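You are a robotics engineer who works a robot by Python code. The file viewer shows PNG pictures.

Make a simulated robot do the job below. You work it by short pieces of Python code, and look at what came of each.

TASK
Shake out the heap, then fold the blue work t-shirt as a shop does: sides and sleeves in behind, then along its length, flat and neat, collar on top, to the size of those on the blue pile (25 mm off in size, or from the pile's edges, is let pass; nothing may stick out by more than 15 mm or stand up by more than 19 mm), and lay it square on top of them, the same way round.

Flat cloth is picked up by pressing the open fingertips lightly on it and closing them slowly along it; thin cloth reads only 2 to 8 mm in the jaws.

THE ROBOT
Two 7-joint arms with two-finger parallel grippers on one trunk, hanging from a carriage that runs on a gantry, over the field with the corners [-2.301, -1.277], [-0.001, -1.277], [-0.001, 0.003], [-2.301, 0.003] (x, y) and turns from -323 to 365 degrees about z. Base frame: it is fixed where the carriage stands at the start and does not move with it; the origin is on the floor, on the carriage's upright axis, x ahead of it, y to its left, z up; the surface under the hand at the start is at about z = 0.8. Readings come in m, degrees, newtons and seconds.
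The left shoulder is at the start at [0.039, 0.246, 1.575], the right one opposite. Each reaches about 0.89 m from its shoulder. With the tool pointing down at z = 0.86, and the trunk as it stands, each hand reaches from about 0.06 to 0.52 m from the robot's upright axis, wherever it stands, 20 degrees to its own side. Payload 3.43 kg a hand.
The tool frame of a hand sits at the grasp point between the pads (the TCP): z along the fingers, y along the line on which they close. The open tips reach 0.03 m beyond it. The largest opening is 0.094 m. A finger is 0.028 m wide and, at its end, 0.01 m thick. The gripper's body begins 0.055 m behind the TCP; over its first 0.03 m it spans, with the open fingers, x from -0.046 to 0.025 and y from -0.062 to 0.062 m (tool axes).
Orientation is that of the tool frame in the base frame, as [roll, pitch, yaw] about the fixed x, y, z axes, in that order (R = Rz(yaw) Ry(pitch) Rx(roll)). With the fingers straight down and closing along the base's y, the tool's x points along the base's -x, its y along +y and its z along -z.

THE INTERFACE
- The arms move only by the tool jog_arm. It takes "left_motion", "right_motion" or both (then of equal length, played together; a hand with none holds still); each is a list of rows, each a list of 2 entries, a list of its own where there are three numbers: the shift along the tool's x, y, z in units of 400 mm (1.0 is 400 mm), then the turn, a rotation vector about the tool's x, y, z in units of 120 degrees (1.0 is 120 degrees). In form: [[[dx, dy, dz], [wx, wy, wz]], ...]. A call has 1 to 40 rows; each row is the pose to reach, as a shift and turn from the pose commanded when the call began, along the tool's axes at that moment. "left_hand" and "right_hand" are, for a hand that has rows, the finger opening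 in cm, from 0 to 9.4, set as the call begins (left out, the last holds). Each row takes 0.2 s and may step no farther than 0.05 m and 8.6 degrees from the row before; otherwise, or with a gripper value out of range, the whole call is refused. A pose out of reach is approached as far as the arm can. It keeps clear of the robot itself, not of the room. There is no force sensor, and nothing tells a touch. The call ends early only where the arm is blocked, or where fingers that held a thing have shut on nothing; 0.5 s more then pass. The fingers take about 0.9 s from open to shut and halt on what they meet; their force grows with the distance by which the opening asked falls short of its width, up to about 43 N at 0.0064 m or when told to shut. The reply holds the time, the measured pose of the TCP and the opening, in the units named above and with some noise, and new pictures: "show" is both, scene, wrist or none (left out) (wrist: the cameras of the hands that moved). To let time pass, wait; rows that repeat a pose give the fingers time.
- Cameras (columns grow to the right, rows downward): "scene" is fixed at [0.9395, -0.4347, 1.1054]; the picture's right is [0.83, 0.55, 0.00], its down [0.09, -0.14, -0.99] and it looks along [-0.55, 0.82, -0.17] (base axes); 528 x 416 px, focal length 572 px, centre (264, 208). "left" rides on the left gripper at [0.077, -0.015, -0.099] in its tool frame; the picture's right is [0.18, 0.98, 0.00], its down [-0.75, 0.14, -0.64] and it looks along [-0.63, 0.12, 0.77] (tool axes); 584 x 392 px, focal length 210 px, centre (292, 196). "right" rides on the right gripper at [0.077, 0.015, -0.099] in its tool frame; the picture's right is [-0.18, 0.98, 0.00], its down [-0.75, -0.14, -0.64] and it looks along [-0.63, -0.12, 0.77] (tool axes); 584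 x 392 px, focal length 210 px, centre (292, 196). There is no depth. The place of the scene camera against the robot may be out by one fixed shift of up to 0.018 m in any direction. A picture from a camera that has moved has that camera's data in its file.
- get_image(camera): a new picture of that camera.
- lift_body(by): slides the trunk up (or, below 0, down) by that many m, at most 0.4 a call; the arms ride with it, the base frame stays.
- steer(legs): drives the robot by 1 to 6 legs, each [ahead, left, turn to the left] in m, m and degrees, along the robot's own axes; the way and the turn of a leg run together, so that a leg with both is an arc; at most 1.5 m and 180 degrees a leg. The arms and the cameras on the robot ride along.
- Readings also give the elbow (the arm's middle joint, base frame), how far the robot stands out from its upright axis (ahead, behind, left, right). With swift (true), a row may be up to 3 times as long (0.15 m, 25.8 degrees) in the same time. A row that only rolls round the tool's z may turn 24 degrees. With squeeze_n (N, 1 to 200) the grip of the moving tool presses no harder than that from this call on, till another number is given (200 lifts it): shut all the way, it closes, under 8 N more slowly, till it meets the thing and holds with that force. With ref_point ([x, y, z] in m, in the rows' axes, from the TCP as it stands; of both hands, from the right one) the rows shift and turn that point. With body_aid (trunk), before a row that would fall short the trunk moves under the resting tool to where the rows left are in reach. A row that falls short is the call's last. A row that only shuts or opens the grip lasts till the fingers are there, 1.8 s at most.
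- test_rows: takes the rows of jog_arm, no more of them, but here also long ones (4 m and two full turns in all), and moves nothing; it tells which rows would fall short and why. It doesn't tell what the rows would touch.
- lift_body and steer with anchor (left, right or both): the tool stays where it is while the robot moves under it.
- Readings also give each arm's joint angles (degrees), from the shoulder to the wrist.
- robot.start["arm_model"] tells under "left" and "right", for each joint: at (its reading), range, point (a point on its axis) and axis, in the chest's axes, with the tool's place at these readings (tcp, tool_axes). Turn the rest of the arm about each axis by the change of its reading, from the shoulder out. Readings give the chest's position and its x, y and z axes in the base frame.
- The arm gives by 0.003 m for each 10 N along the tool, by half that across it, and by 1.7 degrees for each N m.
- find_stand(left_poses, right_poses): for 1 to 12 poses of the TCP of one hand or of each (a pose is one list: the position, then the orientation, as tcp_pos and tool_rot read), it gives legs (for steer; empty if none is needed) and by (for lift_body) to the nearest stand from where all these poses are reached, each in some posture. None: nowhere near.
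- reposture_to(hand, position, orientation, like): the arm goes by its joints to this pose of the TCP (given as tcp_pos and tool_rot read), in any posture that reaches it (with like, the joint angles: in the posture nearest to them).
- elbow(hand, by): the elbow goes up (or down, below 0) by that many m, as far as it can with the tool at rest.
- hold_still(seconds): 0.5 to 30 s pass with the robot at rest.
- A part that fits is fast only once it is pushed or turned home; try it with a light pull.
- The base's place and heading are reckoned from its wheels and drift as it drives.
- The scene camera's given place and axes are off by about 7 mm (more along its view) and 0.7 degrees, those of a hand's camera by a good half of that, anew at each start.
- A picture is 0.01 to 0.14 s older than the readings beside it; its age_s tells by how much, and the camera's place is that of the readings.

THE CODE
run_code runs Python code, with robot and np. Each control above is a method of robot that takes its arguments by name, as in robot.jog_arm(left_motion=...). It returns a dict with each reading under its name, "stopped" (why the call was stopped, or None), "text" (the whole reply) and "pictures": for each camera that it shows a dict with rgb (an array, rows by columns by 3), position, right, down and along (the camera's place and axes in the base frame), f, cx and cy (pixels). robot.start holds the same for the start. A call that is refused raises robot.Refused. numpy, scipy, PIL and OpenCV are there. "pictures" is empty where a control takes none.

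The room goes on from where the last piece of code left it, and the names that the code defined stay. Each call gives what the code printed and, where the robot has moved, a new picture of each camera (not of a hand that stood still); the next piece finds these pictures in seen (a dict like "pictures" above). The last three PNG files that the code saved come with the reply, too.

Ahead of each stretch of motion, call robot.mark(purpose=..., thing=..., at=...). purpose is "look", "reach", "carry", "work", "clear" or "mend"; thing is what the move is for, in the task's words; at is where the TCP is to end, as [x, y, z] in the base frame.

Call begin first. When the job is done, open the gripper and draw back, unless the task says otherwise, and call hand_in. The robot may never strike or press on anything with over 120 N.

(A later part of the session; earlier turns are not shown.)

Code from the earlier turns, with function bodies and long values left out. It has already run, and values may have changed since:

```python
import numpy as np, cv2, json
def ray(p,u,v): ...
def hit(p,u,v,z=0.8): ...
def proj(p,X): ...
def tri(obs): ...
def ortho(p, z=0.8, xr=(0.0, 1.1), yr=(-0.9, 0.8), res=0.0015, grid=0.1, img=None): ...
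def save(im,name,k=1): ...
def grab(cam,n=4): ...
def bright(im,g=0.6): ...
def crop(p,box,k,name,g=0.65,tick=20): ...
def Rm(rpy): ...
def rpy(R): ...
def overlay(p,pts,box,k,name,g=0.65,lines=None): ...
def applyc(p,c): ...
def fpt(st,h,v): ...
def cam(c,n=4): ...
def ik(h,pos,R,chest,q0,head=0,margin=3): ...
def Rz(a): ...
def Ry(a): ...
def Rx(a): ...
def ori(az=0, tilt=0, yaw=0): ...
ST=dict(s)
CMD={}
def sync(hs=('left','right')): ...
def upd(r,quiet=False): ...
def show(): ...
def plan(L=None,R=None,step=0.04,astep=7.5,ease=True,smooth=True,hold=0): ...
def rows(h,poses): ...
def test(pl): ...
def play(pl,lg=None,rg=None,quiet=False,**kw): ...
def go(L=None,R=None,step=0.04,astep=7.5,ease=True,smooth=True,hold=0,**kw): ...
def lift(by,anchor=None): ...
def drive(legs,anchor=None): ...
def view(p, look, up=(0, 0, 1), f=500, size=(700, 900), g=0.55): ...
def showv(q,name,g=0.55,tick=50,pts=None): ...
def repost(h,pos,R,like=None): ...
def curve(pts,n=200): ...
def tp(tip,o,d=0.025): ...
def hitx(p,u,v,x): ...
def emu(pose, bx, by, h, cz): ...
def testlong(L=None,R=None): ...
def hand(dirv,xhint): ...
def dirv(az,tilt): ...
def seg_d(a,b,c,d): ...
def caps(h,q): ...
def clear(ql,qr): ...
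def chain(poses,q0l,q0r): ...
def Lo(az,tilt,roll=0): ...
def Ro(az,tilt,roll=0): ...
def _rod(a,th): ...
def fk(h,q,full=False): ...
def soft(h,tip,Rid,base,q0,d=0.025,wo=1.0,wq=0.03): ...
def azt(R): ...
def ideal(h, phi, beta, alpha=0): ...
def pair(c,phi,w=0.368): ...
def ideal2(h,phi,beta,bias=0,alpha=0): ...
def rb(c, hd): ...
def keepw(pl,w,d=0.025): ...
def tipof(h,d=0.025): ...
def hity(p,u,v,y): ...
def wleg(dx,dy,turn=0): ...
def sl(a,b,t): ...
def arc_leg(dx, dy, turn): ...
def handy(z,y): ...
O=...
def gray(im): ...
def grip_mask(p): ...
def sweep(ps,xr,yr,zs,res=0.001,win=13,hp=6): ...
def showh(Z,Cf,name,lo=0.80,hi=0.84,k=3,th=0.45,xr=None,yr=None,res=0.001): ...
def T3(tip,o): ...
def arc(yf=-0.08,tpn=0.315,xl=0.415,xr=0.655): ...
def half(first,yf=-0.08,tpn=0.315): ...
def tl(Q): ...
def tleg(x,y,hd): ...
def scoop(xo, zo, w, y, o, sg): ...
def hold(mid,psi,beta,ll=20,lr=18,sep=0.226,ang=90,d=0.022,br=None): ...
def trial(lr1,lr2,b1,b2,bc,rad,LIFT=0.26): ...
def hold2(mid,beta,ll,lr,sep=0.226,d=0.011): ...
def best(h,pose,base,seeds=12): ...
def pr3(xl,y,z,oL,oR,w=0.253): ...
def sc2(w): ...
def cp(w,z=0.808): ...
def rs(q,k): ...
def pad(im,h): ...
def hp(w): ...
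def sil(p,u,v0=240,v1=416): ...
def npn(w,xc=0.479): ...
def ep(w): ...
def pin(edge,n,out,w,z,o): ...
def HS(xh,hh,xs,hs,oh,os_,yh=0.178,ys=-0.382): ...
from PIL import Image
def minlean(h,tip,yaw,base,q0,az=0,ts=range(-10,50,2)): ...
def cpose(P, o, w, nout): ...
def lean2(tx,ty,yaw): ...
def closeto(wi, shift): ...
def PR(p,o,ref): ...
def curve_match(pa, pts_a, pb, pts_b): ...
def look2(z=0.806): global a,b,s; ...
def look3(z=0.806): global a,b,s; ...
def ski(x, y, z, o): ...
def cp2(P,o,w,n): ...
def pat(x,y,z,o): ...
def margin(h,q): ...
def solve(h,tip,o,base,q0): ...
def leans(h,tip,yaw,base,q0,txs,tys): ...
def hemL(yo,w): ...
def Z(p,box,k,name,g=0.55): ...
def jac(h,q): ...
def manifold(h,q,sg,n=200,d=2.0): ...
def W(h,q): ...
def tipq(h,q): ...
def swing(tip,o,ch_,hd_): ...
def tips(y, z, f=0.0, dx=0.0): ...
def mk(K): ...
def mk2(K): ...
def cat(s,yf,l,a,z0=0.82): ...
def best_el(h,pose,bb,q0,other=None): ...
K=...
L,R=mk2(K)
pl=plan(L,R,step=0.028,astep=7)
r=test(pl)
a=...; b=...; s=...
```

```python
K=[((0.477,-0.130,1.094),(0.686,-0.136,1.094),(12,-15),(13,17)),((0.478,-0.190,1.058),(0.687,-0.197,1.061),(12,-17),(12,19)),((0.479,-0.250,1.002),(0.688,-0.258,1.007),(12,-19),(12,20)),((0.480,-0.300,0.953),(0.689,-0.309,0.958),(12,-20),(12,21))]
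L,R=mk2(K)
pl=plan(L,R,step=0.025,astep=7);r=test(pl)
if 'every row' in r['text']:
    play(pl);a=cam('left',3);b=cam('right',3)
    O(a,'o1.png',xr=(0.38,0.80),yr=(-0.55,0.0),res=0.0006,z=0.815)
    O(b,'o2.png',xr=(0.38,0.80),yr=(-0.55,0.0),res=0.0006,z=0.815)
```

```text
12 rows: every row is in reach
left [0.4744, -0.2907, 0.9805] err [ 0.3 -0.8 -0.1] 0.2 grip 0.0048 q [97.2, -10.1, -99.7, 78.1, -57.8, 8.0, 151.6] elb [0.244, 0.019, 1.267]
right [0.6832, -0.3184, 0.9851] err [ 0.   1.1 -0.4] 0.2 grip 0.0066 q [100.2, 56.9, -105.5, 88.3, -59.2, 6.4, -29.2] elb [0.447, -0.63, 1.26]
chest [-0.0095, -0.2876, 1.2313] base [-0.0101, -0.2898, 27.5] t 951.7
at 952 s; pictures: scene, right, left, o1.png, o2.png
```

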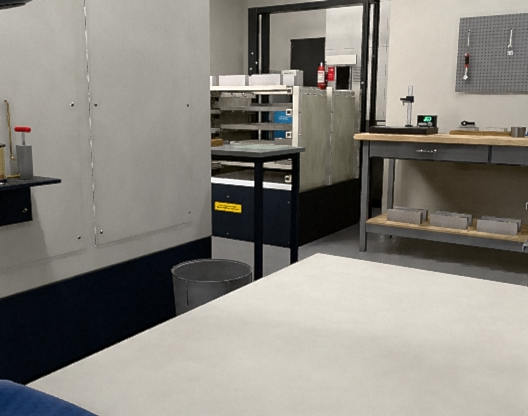

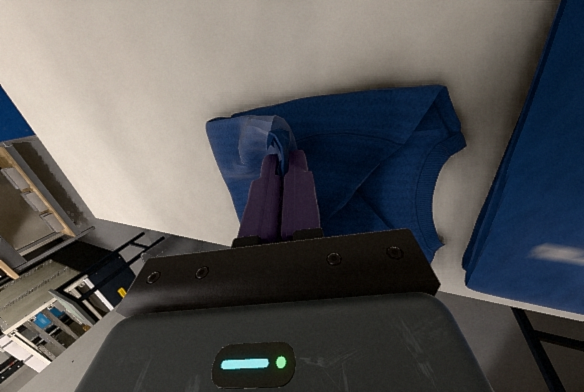

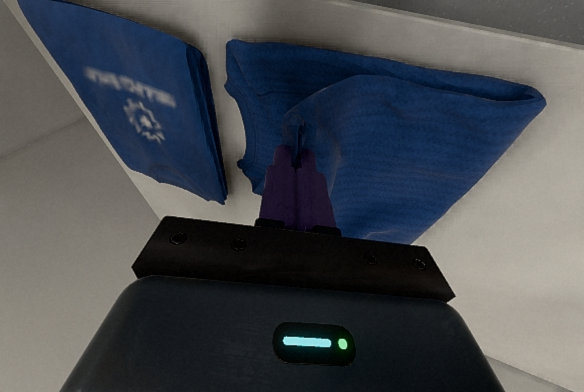

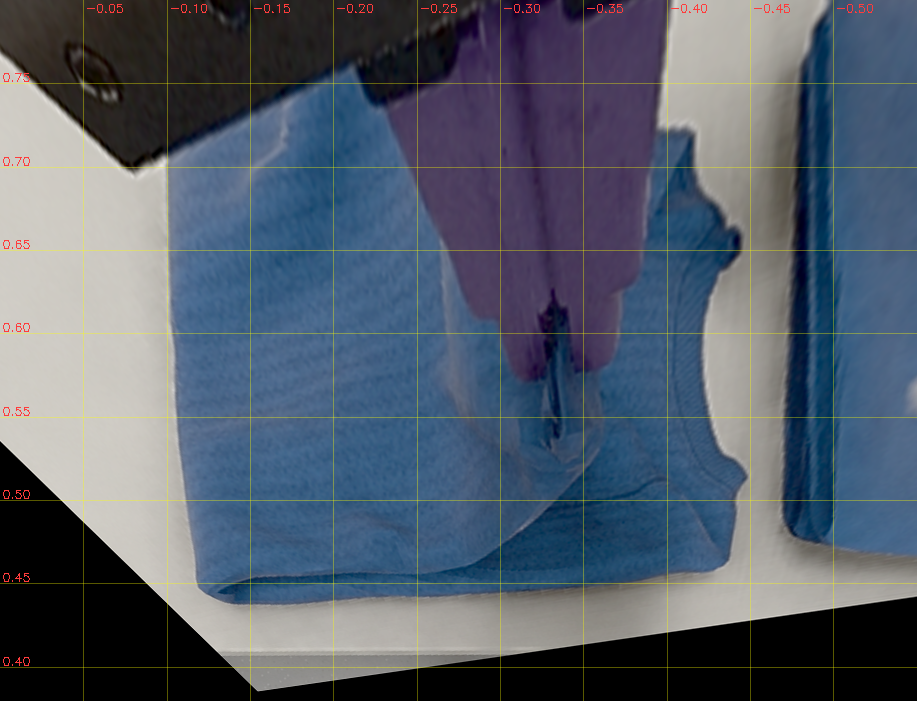

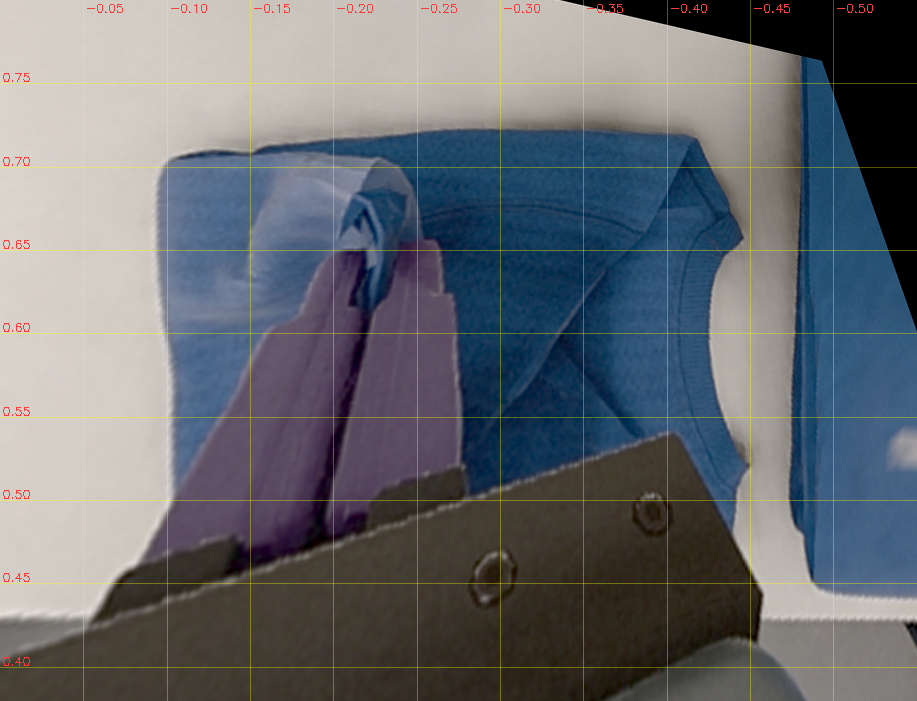

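```python
robot.mark(purpose='work',thing='fold the blue work t-shirt along its length',at=[0.477,-0.40,0.855])
pL=CMD['left'][0].copy();pR=CMD['right'][0].copy()
lg=tleg(-0.008,-0.555,27.5)
r=drive([lg],anchor='both');print(r.get('stopped'))
print(np.array(ST['left_tcp_pos'])-pL,np.array(ST['right_tcp_pos'])-pR)
K=[((0.480,-0.338,0.912),(0.689,-0.331,0.915),(11,-8),(11,20)),((0.480,-0.372,0.868),(0.690,-0.350,0.872),(10,3),(10,19)),((0.480,-0.392,0.832),(0.690,-0.364,0.836),(10,12),(10,18))]
L,R=mk2(K)
pl=plan(L,R,step=0.02,astep=6);r=test(pl)
a=cam('left',3);b=cam('right',3)
O(a,'o1.png',xr=(0.38,0.80),yr=(-0.55,0.0),res=0.0006,z=0.815)
O(b,'o2.png',xr=(0.38,0.80),yr=(-0.55,0.0),res=0.0006,z=0.815)
```

```text
left [0.4754, -0.2896, 0.9816] err [0. 0. 0.] 0.0 grip 0.0048 q [99.4, 20.7, -105.5, 84.9, -56.9, 17.8, 129.0] elb [0.162, -0.085, 1.278]
right [0.6833, -0.3183, 0.986] err [0. 0. 0.] 0.0 grip 0.0066 q [95.5, 13.5, -105.1, 50.4, -58.5, 10.6, -20.9] elb [0.461, -0.644, 1.257]
chest [-0.0087, -0.5514, 1.2326] base [-0.0101, -0.549, 27.0] t 957.8
None
[0.001 0.    0.001] [0.    0.001 0.001]
10 rows: every row is in reach
at 958 s; pictures: scene, o1.png, o2.png
```

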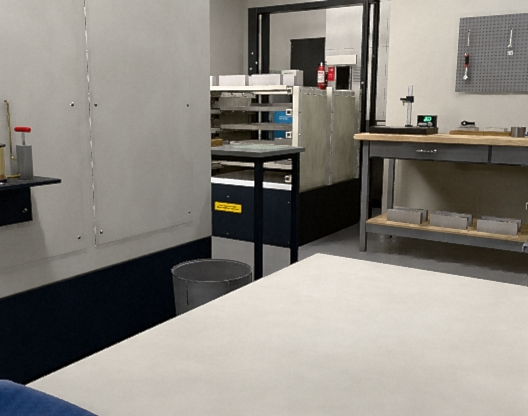

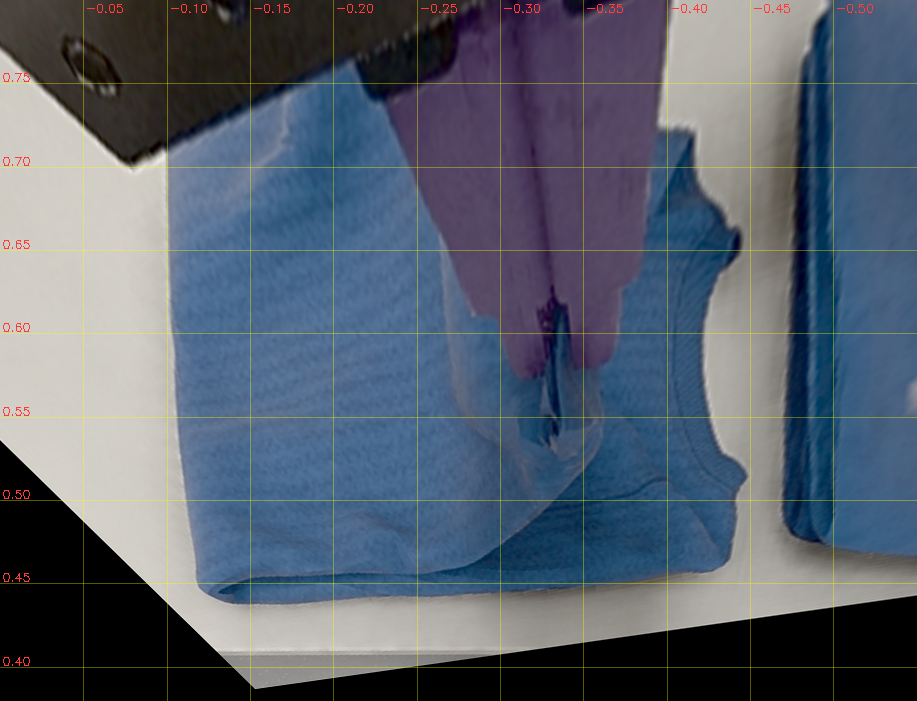

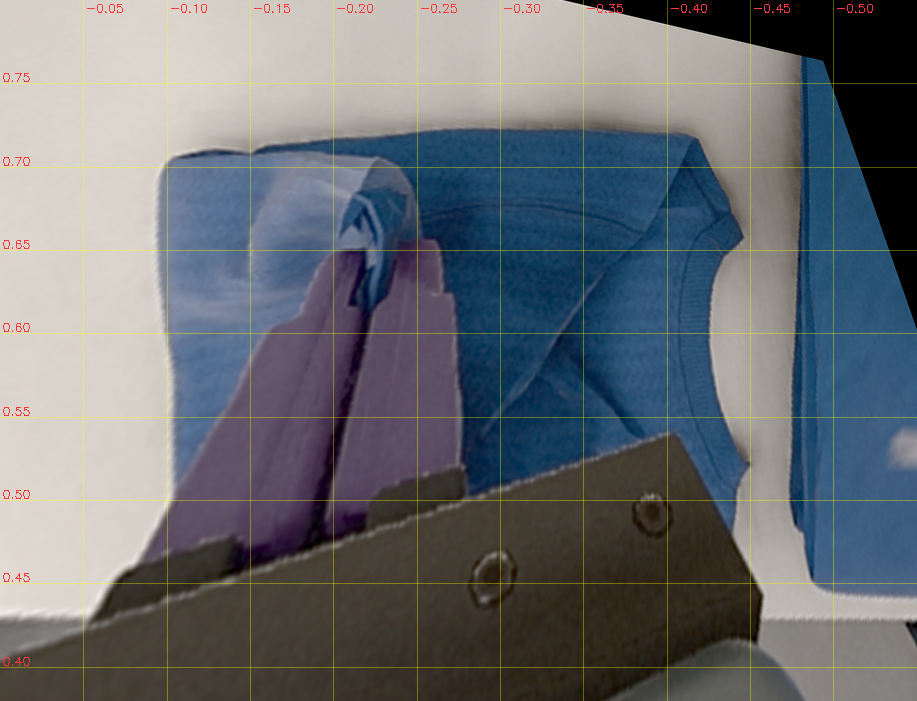

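```python
play(pl);look3()
O(a,'o1.png',xr=(0.38,0.80),yr=(-0.55,0.0),res=0.0006,z=0.815)
O(b,'o2.png',xr=(0.38,0.80),yr=(-0.55,0.0),res=0.0006,z=0.815)
Z(a,(130,40,480,250),3,'z1.png',0.5);Z(b,(100,40,450,250),3,'z2.png',0.5)
save(np.vstack([np.array(Image.open('z1.png')),np.array(Image.open('z2.png'))]),'z3.png')
O(a,'o1.png',xr=(0.38,0.80),yr=(-0.55,0.0),res=0.0006,z=0.815)
O(b,'o2.png',xr=(0.38,0.80),yr=(-0.55,0.0),res=0.0006,z=0.815)
```

```text
left [0.4753, -0.3978, 0.861] err [0.4 0.3 0.1] 0.3 grip 0.0046 q [93.5, -13.9, -117.9, 70.2, -68.6, -2.0, 145.3] elb [0.251, -0.263, 1.235]
right [0.6848, -0.3734, 0.8642] err [-0.2 -0.3  0.1] 0.2 grip 0.0066 q [85.5, 18.1, -107.6, 51.5, -51.7, 7.3, -24.8] elb [0.468, -0.671, 1.195]
chest [-0.0086, -0.5514, 1.2303] base [-0.0101, -0.549, 27.0] t 960.5
at 961 s; pictures: scene, right, left, z3.png, o1.png, o2.png
```

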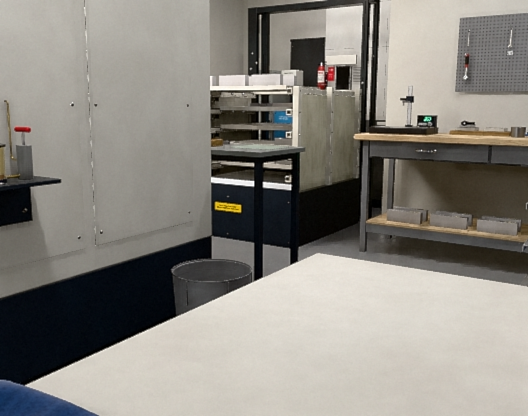

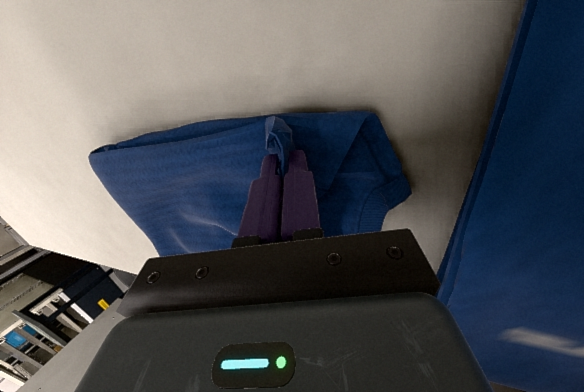

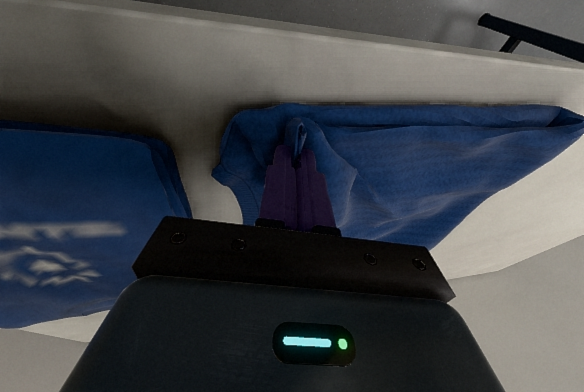

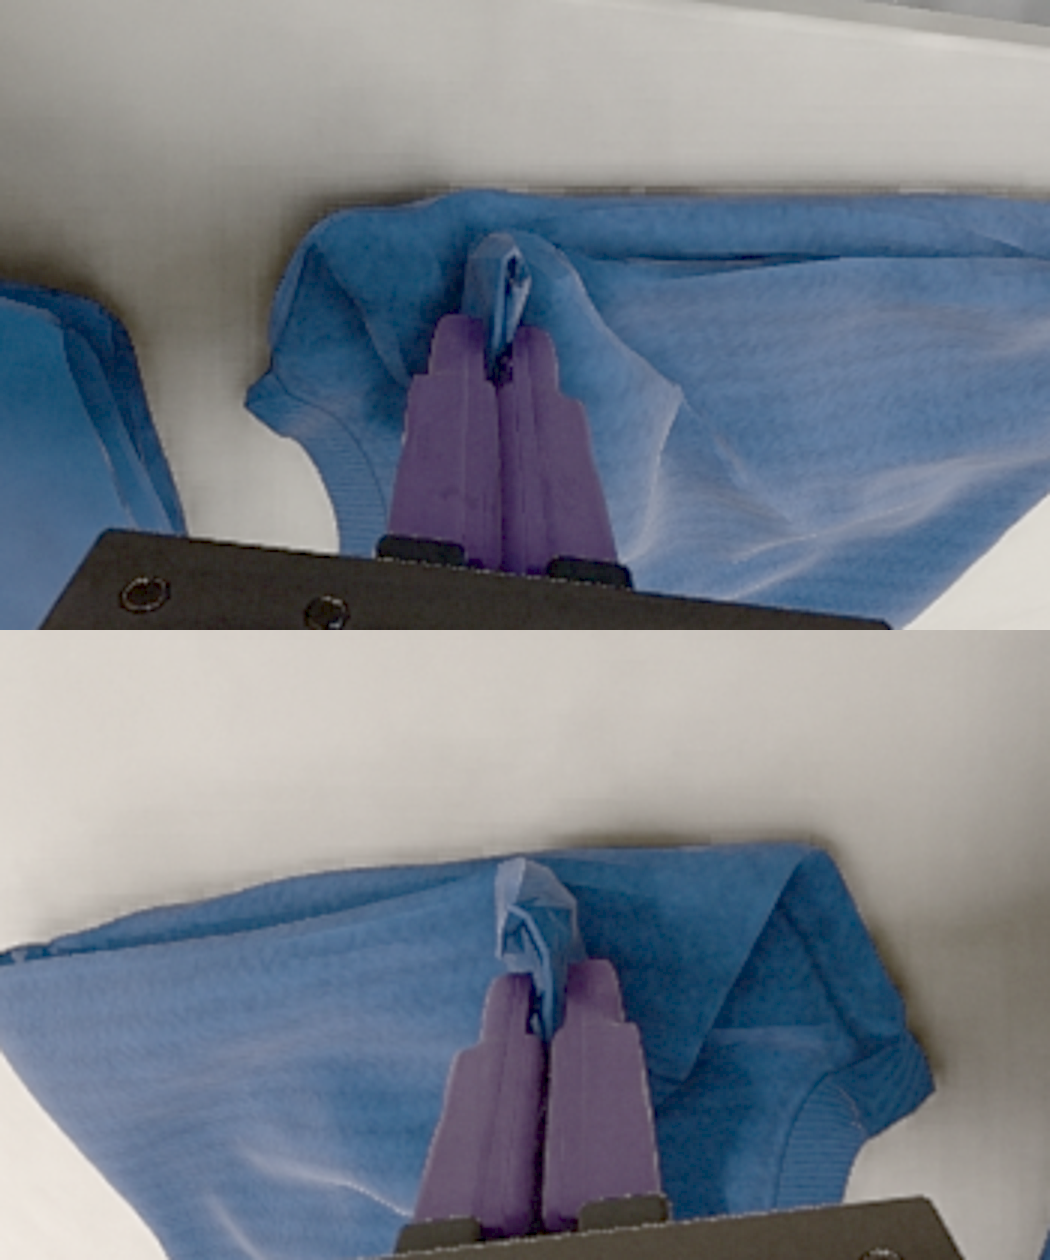

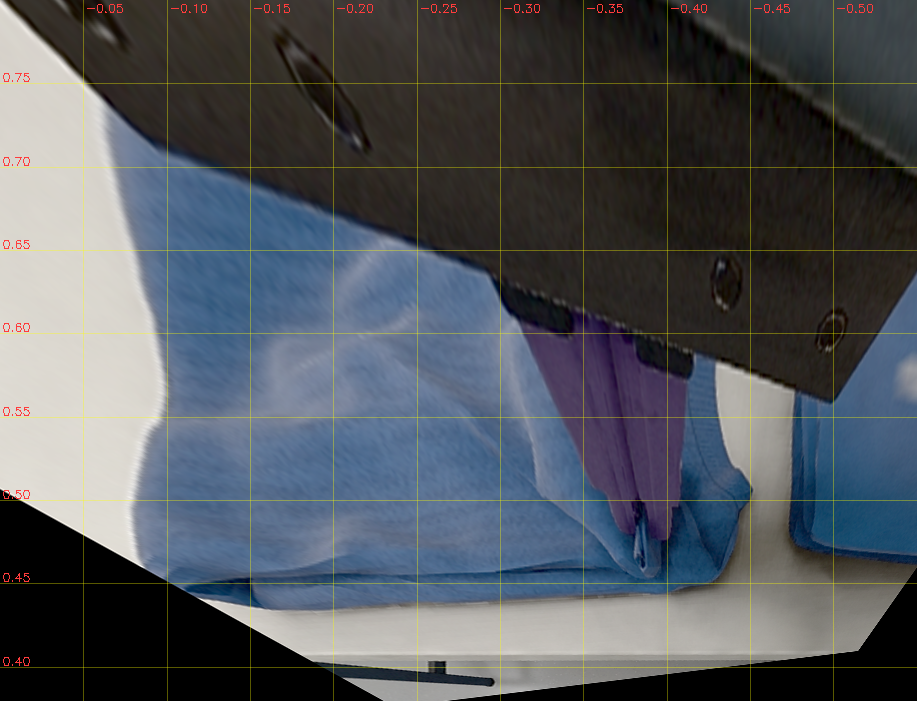

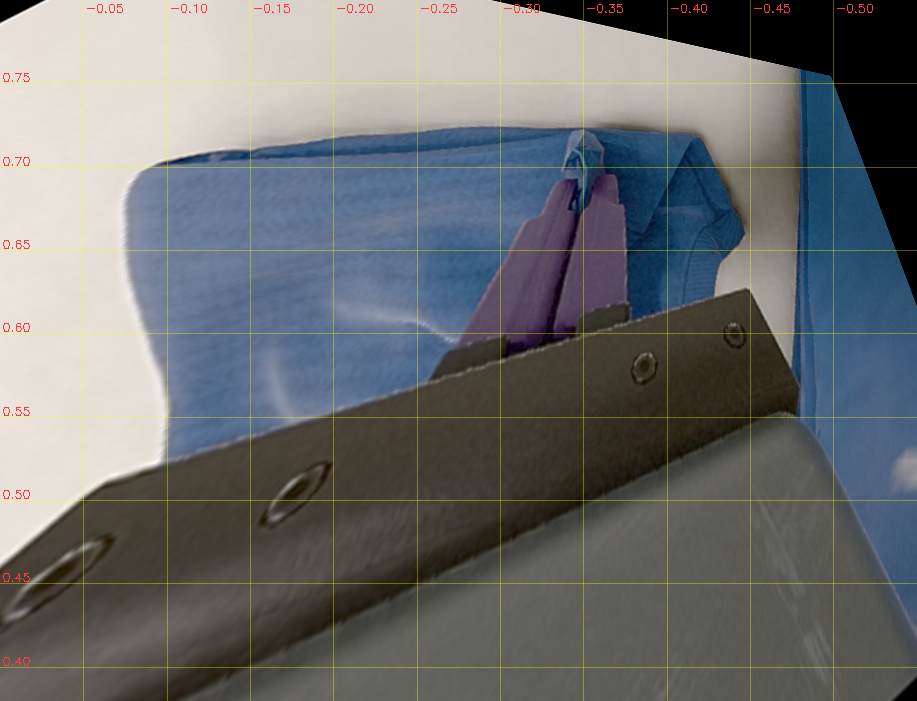

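```python
a=cam('left',8);b=cam('right',8)
def ZC(p,box,k,name,g=0.5):
    im=np.array(Image.fromarray(p['rgb']).crop(box).resize(((box[2]-box[0])*k,(box[3]-box[1])*k),Image.BICUBIC)).astype(float)
    gch=im[...,2]*0.6+im[...,1]*0.4
    lo,hi=np.percentile(gch,1),np.percentile(gch[im[...,2]>im[...,0]*1.3],99.5)
    save((np.clip((im-lo*0.6)/(hi*1.1-lo*0.6),0,1)**0.9*255).astype(np.uint8),name)
ZC(a,(260,100,440,245),6,'z1.png');ZC(b,(150,100,330,255),6,'z2.png')
```

```text
at 961 s; pictures: z1.png, z2.png
```

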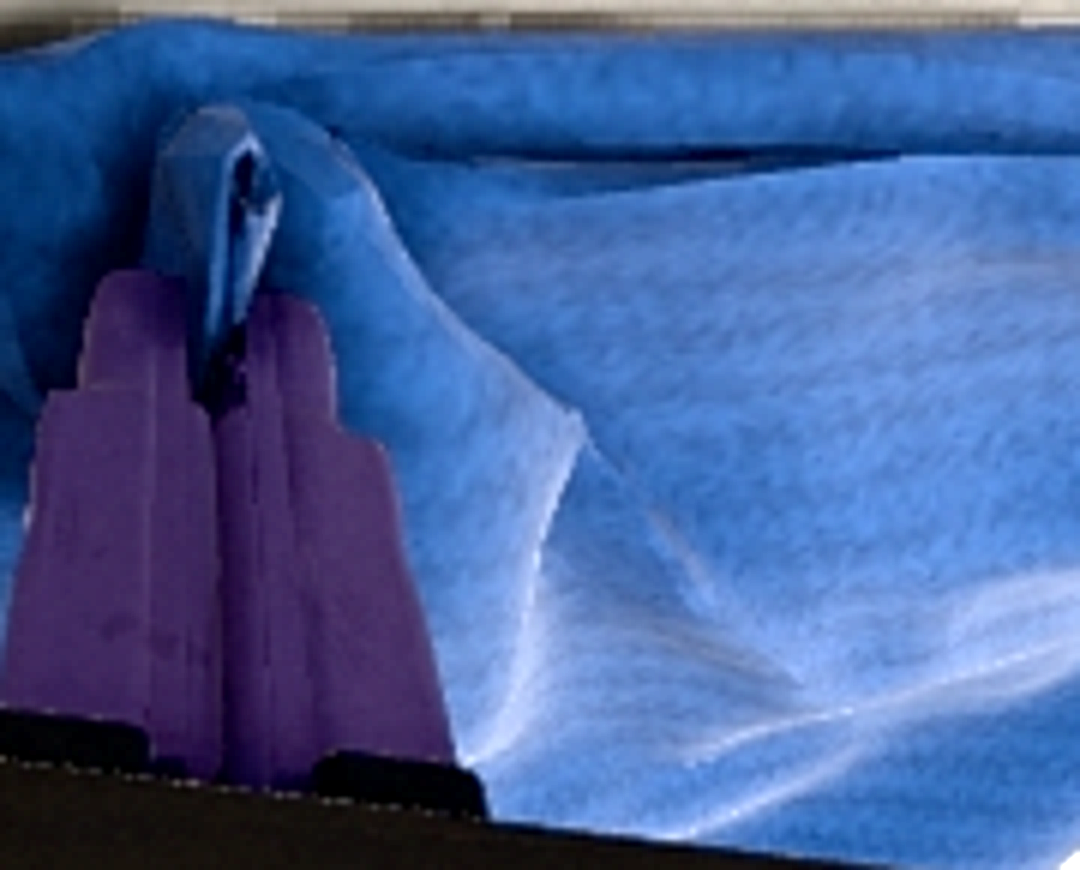

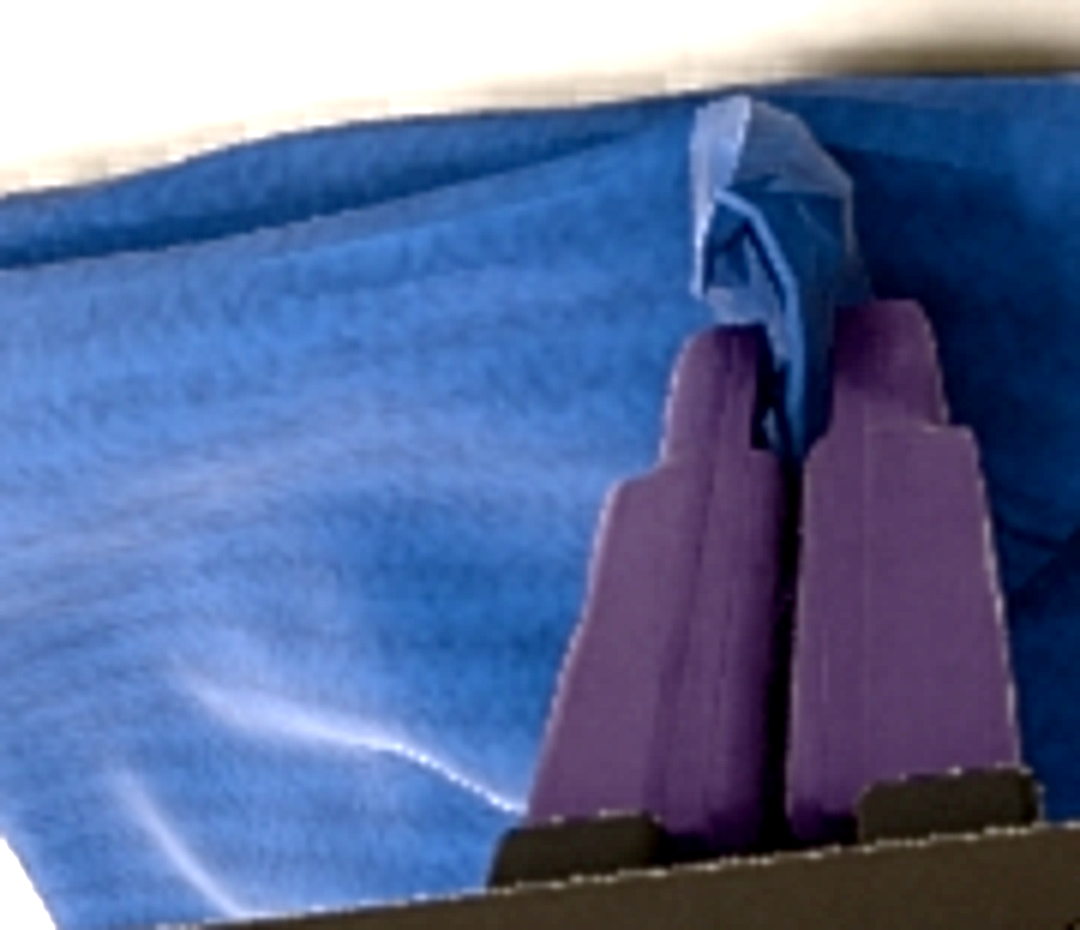

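```python
K=[((0.478,-0.413,0.820),(0.690,-0.373,0.823),(10,13),(10,20))]
L,R=mk2(K)
pl=plan(L,R,step=0.008,astep=6);r=test(pl)
if 'every row' in r['text']:
    play(pl);a=cam('left',6);b=cam('right',6)
    ZC(a,(200,90,500,245),4,'z1.png');ZC(b,(130,90,430,255),4,'z2.png')
```

```text
5 rows: every row is in reach
left [0.4732, -0.4199, 0.8496] err [ 0.3 -0.2  0.8] 0.2 grip 0.0046 q [91.6, -18.0, -118.5, 66.6, -69.8, -2.5, 146.6] elb [0.254, -0.287, 1.224]
right [0.6847, -0.3835, 0.8509] err [-0.4 -0.4  0.1] 0.2 grip 0.0066 q [83.9, 20.9, -106.9, 54.1, -48.9, 6.4, -25.3] elb [0.47, -0.688, 1.186]
chest [-0.0085, -0.5516, 1.2303] base [-0.0101, -0.5491, 27.0] t 962.0
at 962 s; pictures: scene, right, left, z1.png, z2.png
```

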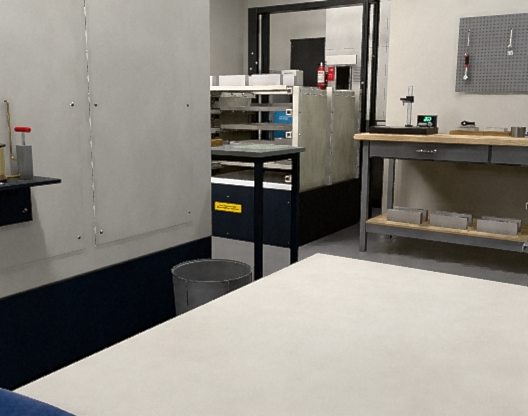

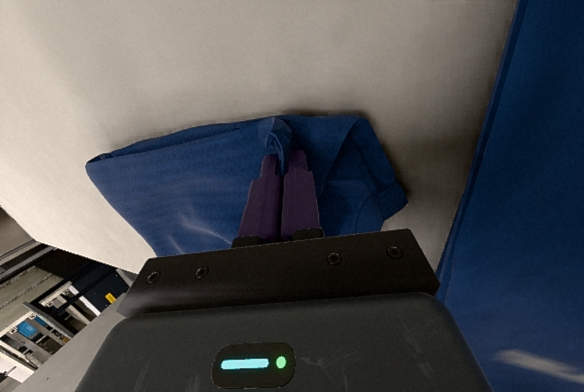

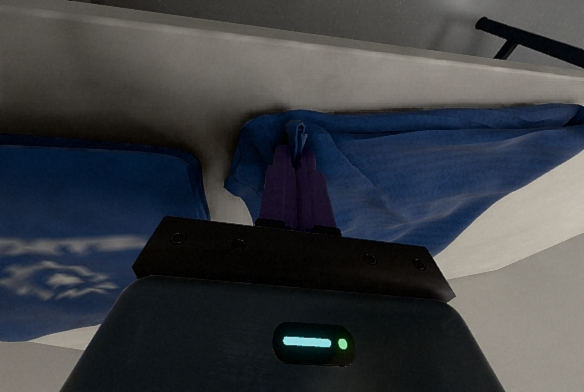

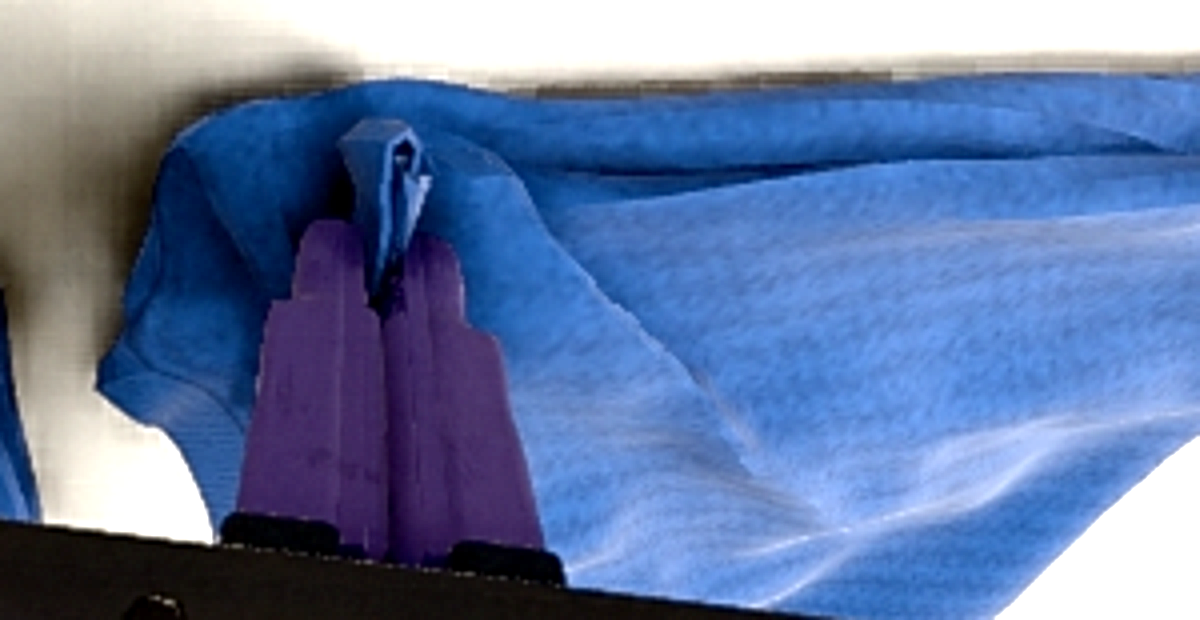

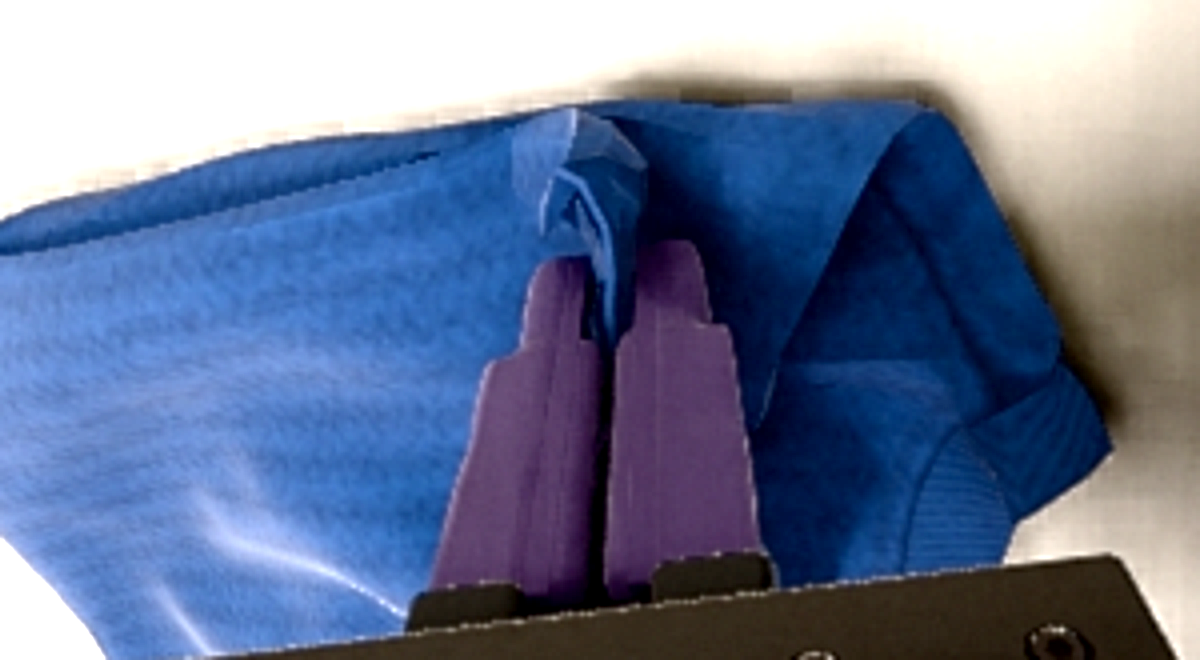

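```python
s=cam('scene',4)
O(a,'o1.png',xr=(0.38,0.80),yr=(-0.55,0.0),res=0.0006,z=0.825)
O(b,'o2.png',xr=(0.38,0.80),yr=(-0.55,0.0),res=0.0006,z=0.825)
Z(s,(0,340,160,416),5,'z3.png')
```

```text
at 962 s; pictures: o1.png, o2.png, z3.png
```

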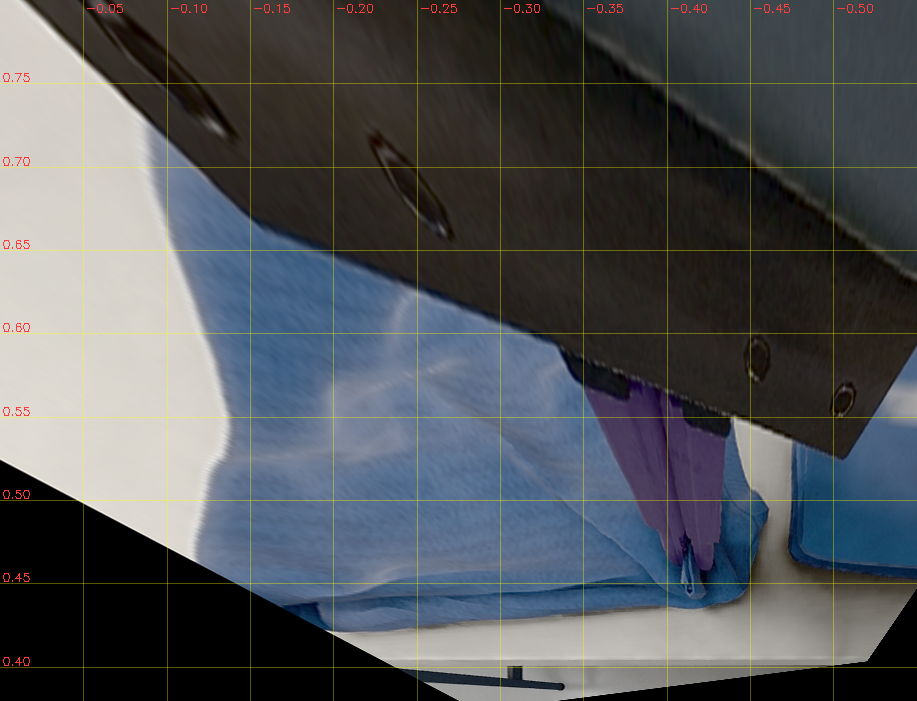

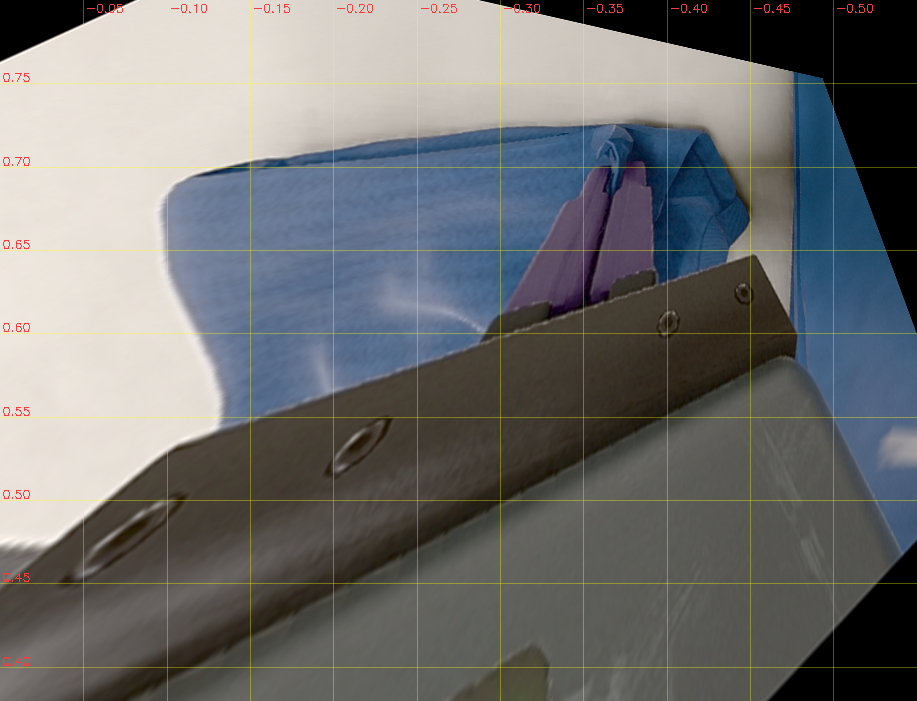

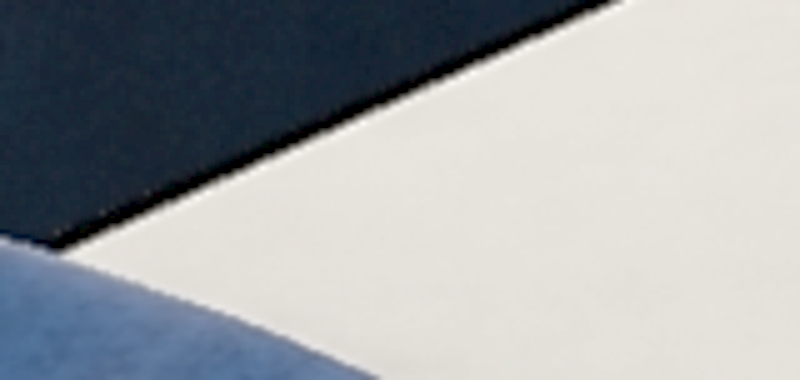

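```python
robot.mark(purpose='clear',thing='hem of the blue work t-shirt',at=[0.475,-0.43,0.93])
K=[((0.478,-0.448,0.8235),(0.690,-0.436,0.822),(10,3),(10,10))]
L,R=mk2(K)
pl1=plan(L,R,step=0.012,astep=6,ease=False)
pl={h:[CMD[h]]*3+v for h,v in pl1.items()}
r=test(pl)
if 'every row' in r['text']:
    play(pl,lg=2.2,rg=2.8,quiet=True)
    L,R=mk2([((0.478,-0.452,0.85),(0.690,-0.442,0.85),(10,0),(10,7)),((0.478,-0.425,0.93),(0.690,-0.415,0.93),(10,2),(10,6))])
    pl=plan(L,R,step=0.025,astep=6);r=test(pl)
    if 'every row' in r['text']:
        play(pl)
    a=cam('left',6);b=cam('right',6)
    O(a,'o1.png',xr=(0.38,0.80),yr=(-0.55,0.0),res=0.0006,z=0.815)
    O(b,'o2.png',xr=(0.38,0.80),yr=(-0.55,0.0),res=0.0006,z=0.815)
```

```text
8 rows: every row is in reach
6 rows: every row is in reach
left [0.4729, -0.4264, 0.96] err [ 0.1 -0.4  0.5] 0.4 grip 0.0216 q [99.7, -6.8, -104.5, 78.2, -72.9, 3.3, 145.5] elb [0.24, -0.2261, 1.28]
right [0.6845, -0.4183, 0.9589] err [-0.3 -0.2 -0.5] 0.3 grip 0.0277 q [97.0, 18.6, -109.6, 55.8, -69.5, 8.6, -23.6] elb [0.469, -0.674, 1.262]
chest [-0.0087, -0.5519, 1.2321] base [-0.0101, -0.5491, 27.0] t 966.7
at 967 s; pictures: scene, right, left, o1.png, o2.png
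```

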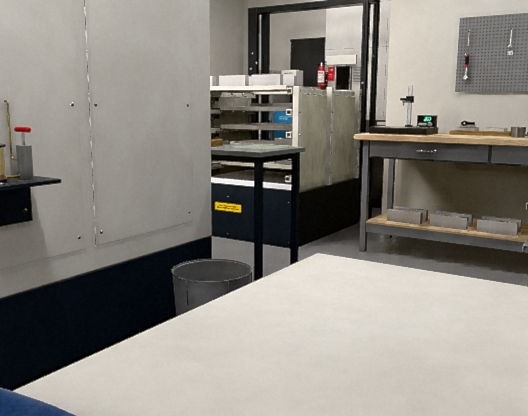

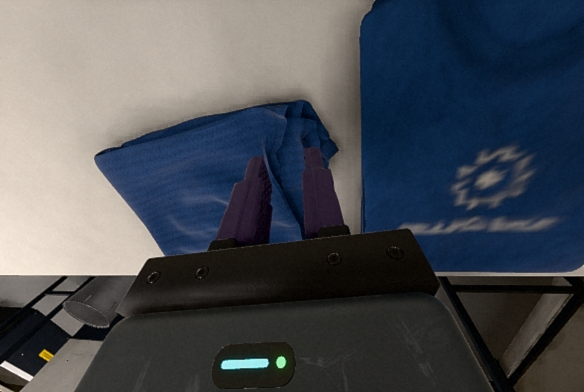

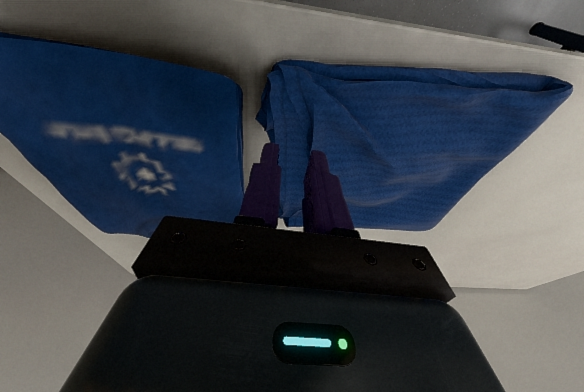

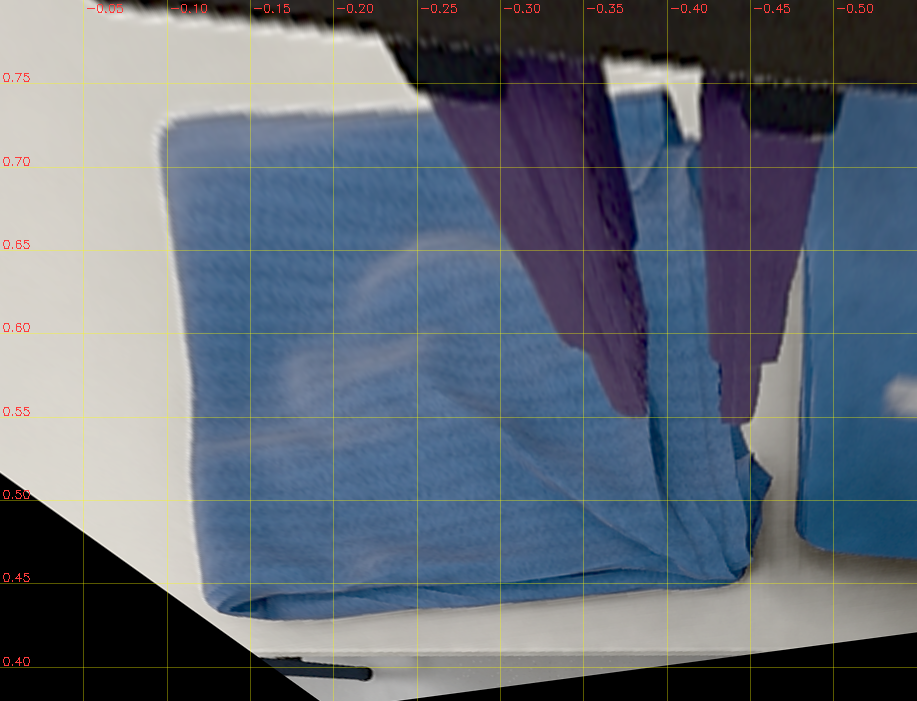

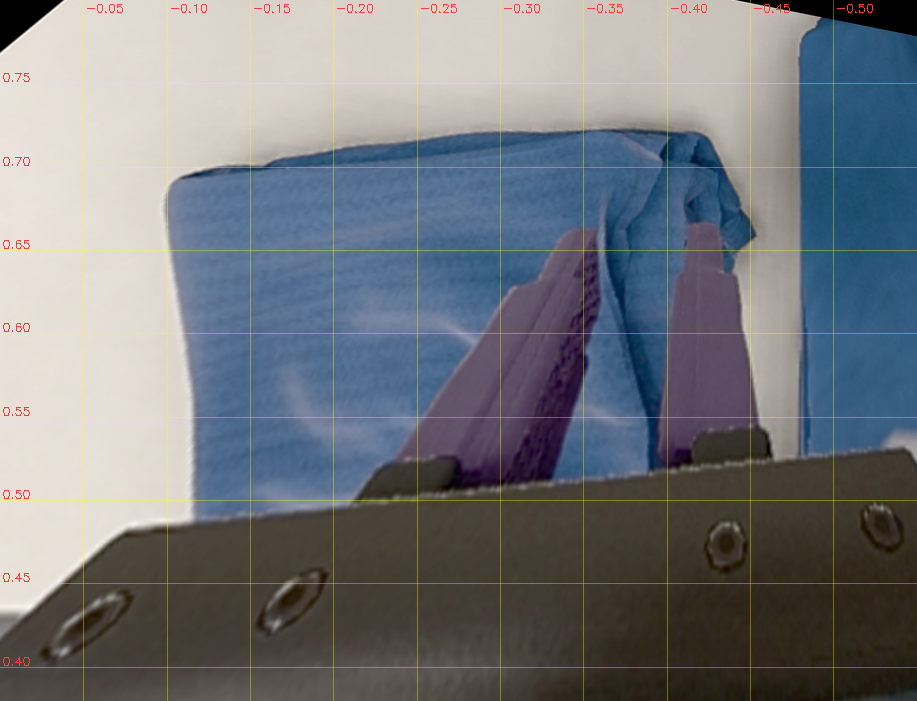

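```python
a=cam('left',8);b=cam('right',8)
aP,bP=a,b
ZC(a,(235,45,385,235),6,'z1.png');ZC(b,(215,85,365,245),6,'z2.png')
Zm,Cf=sweep([a,b],(0.41,0.75),(-0.48,-0.08),np.arange(0.800,0.86,0.001),win=15)
showh(Zm,Cf,'h.png',hi=0.85,k=3,th=0.3)
```

```text
at 967 s; pictures: z1.png, z2.png, h.png
```

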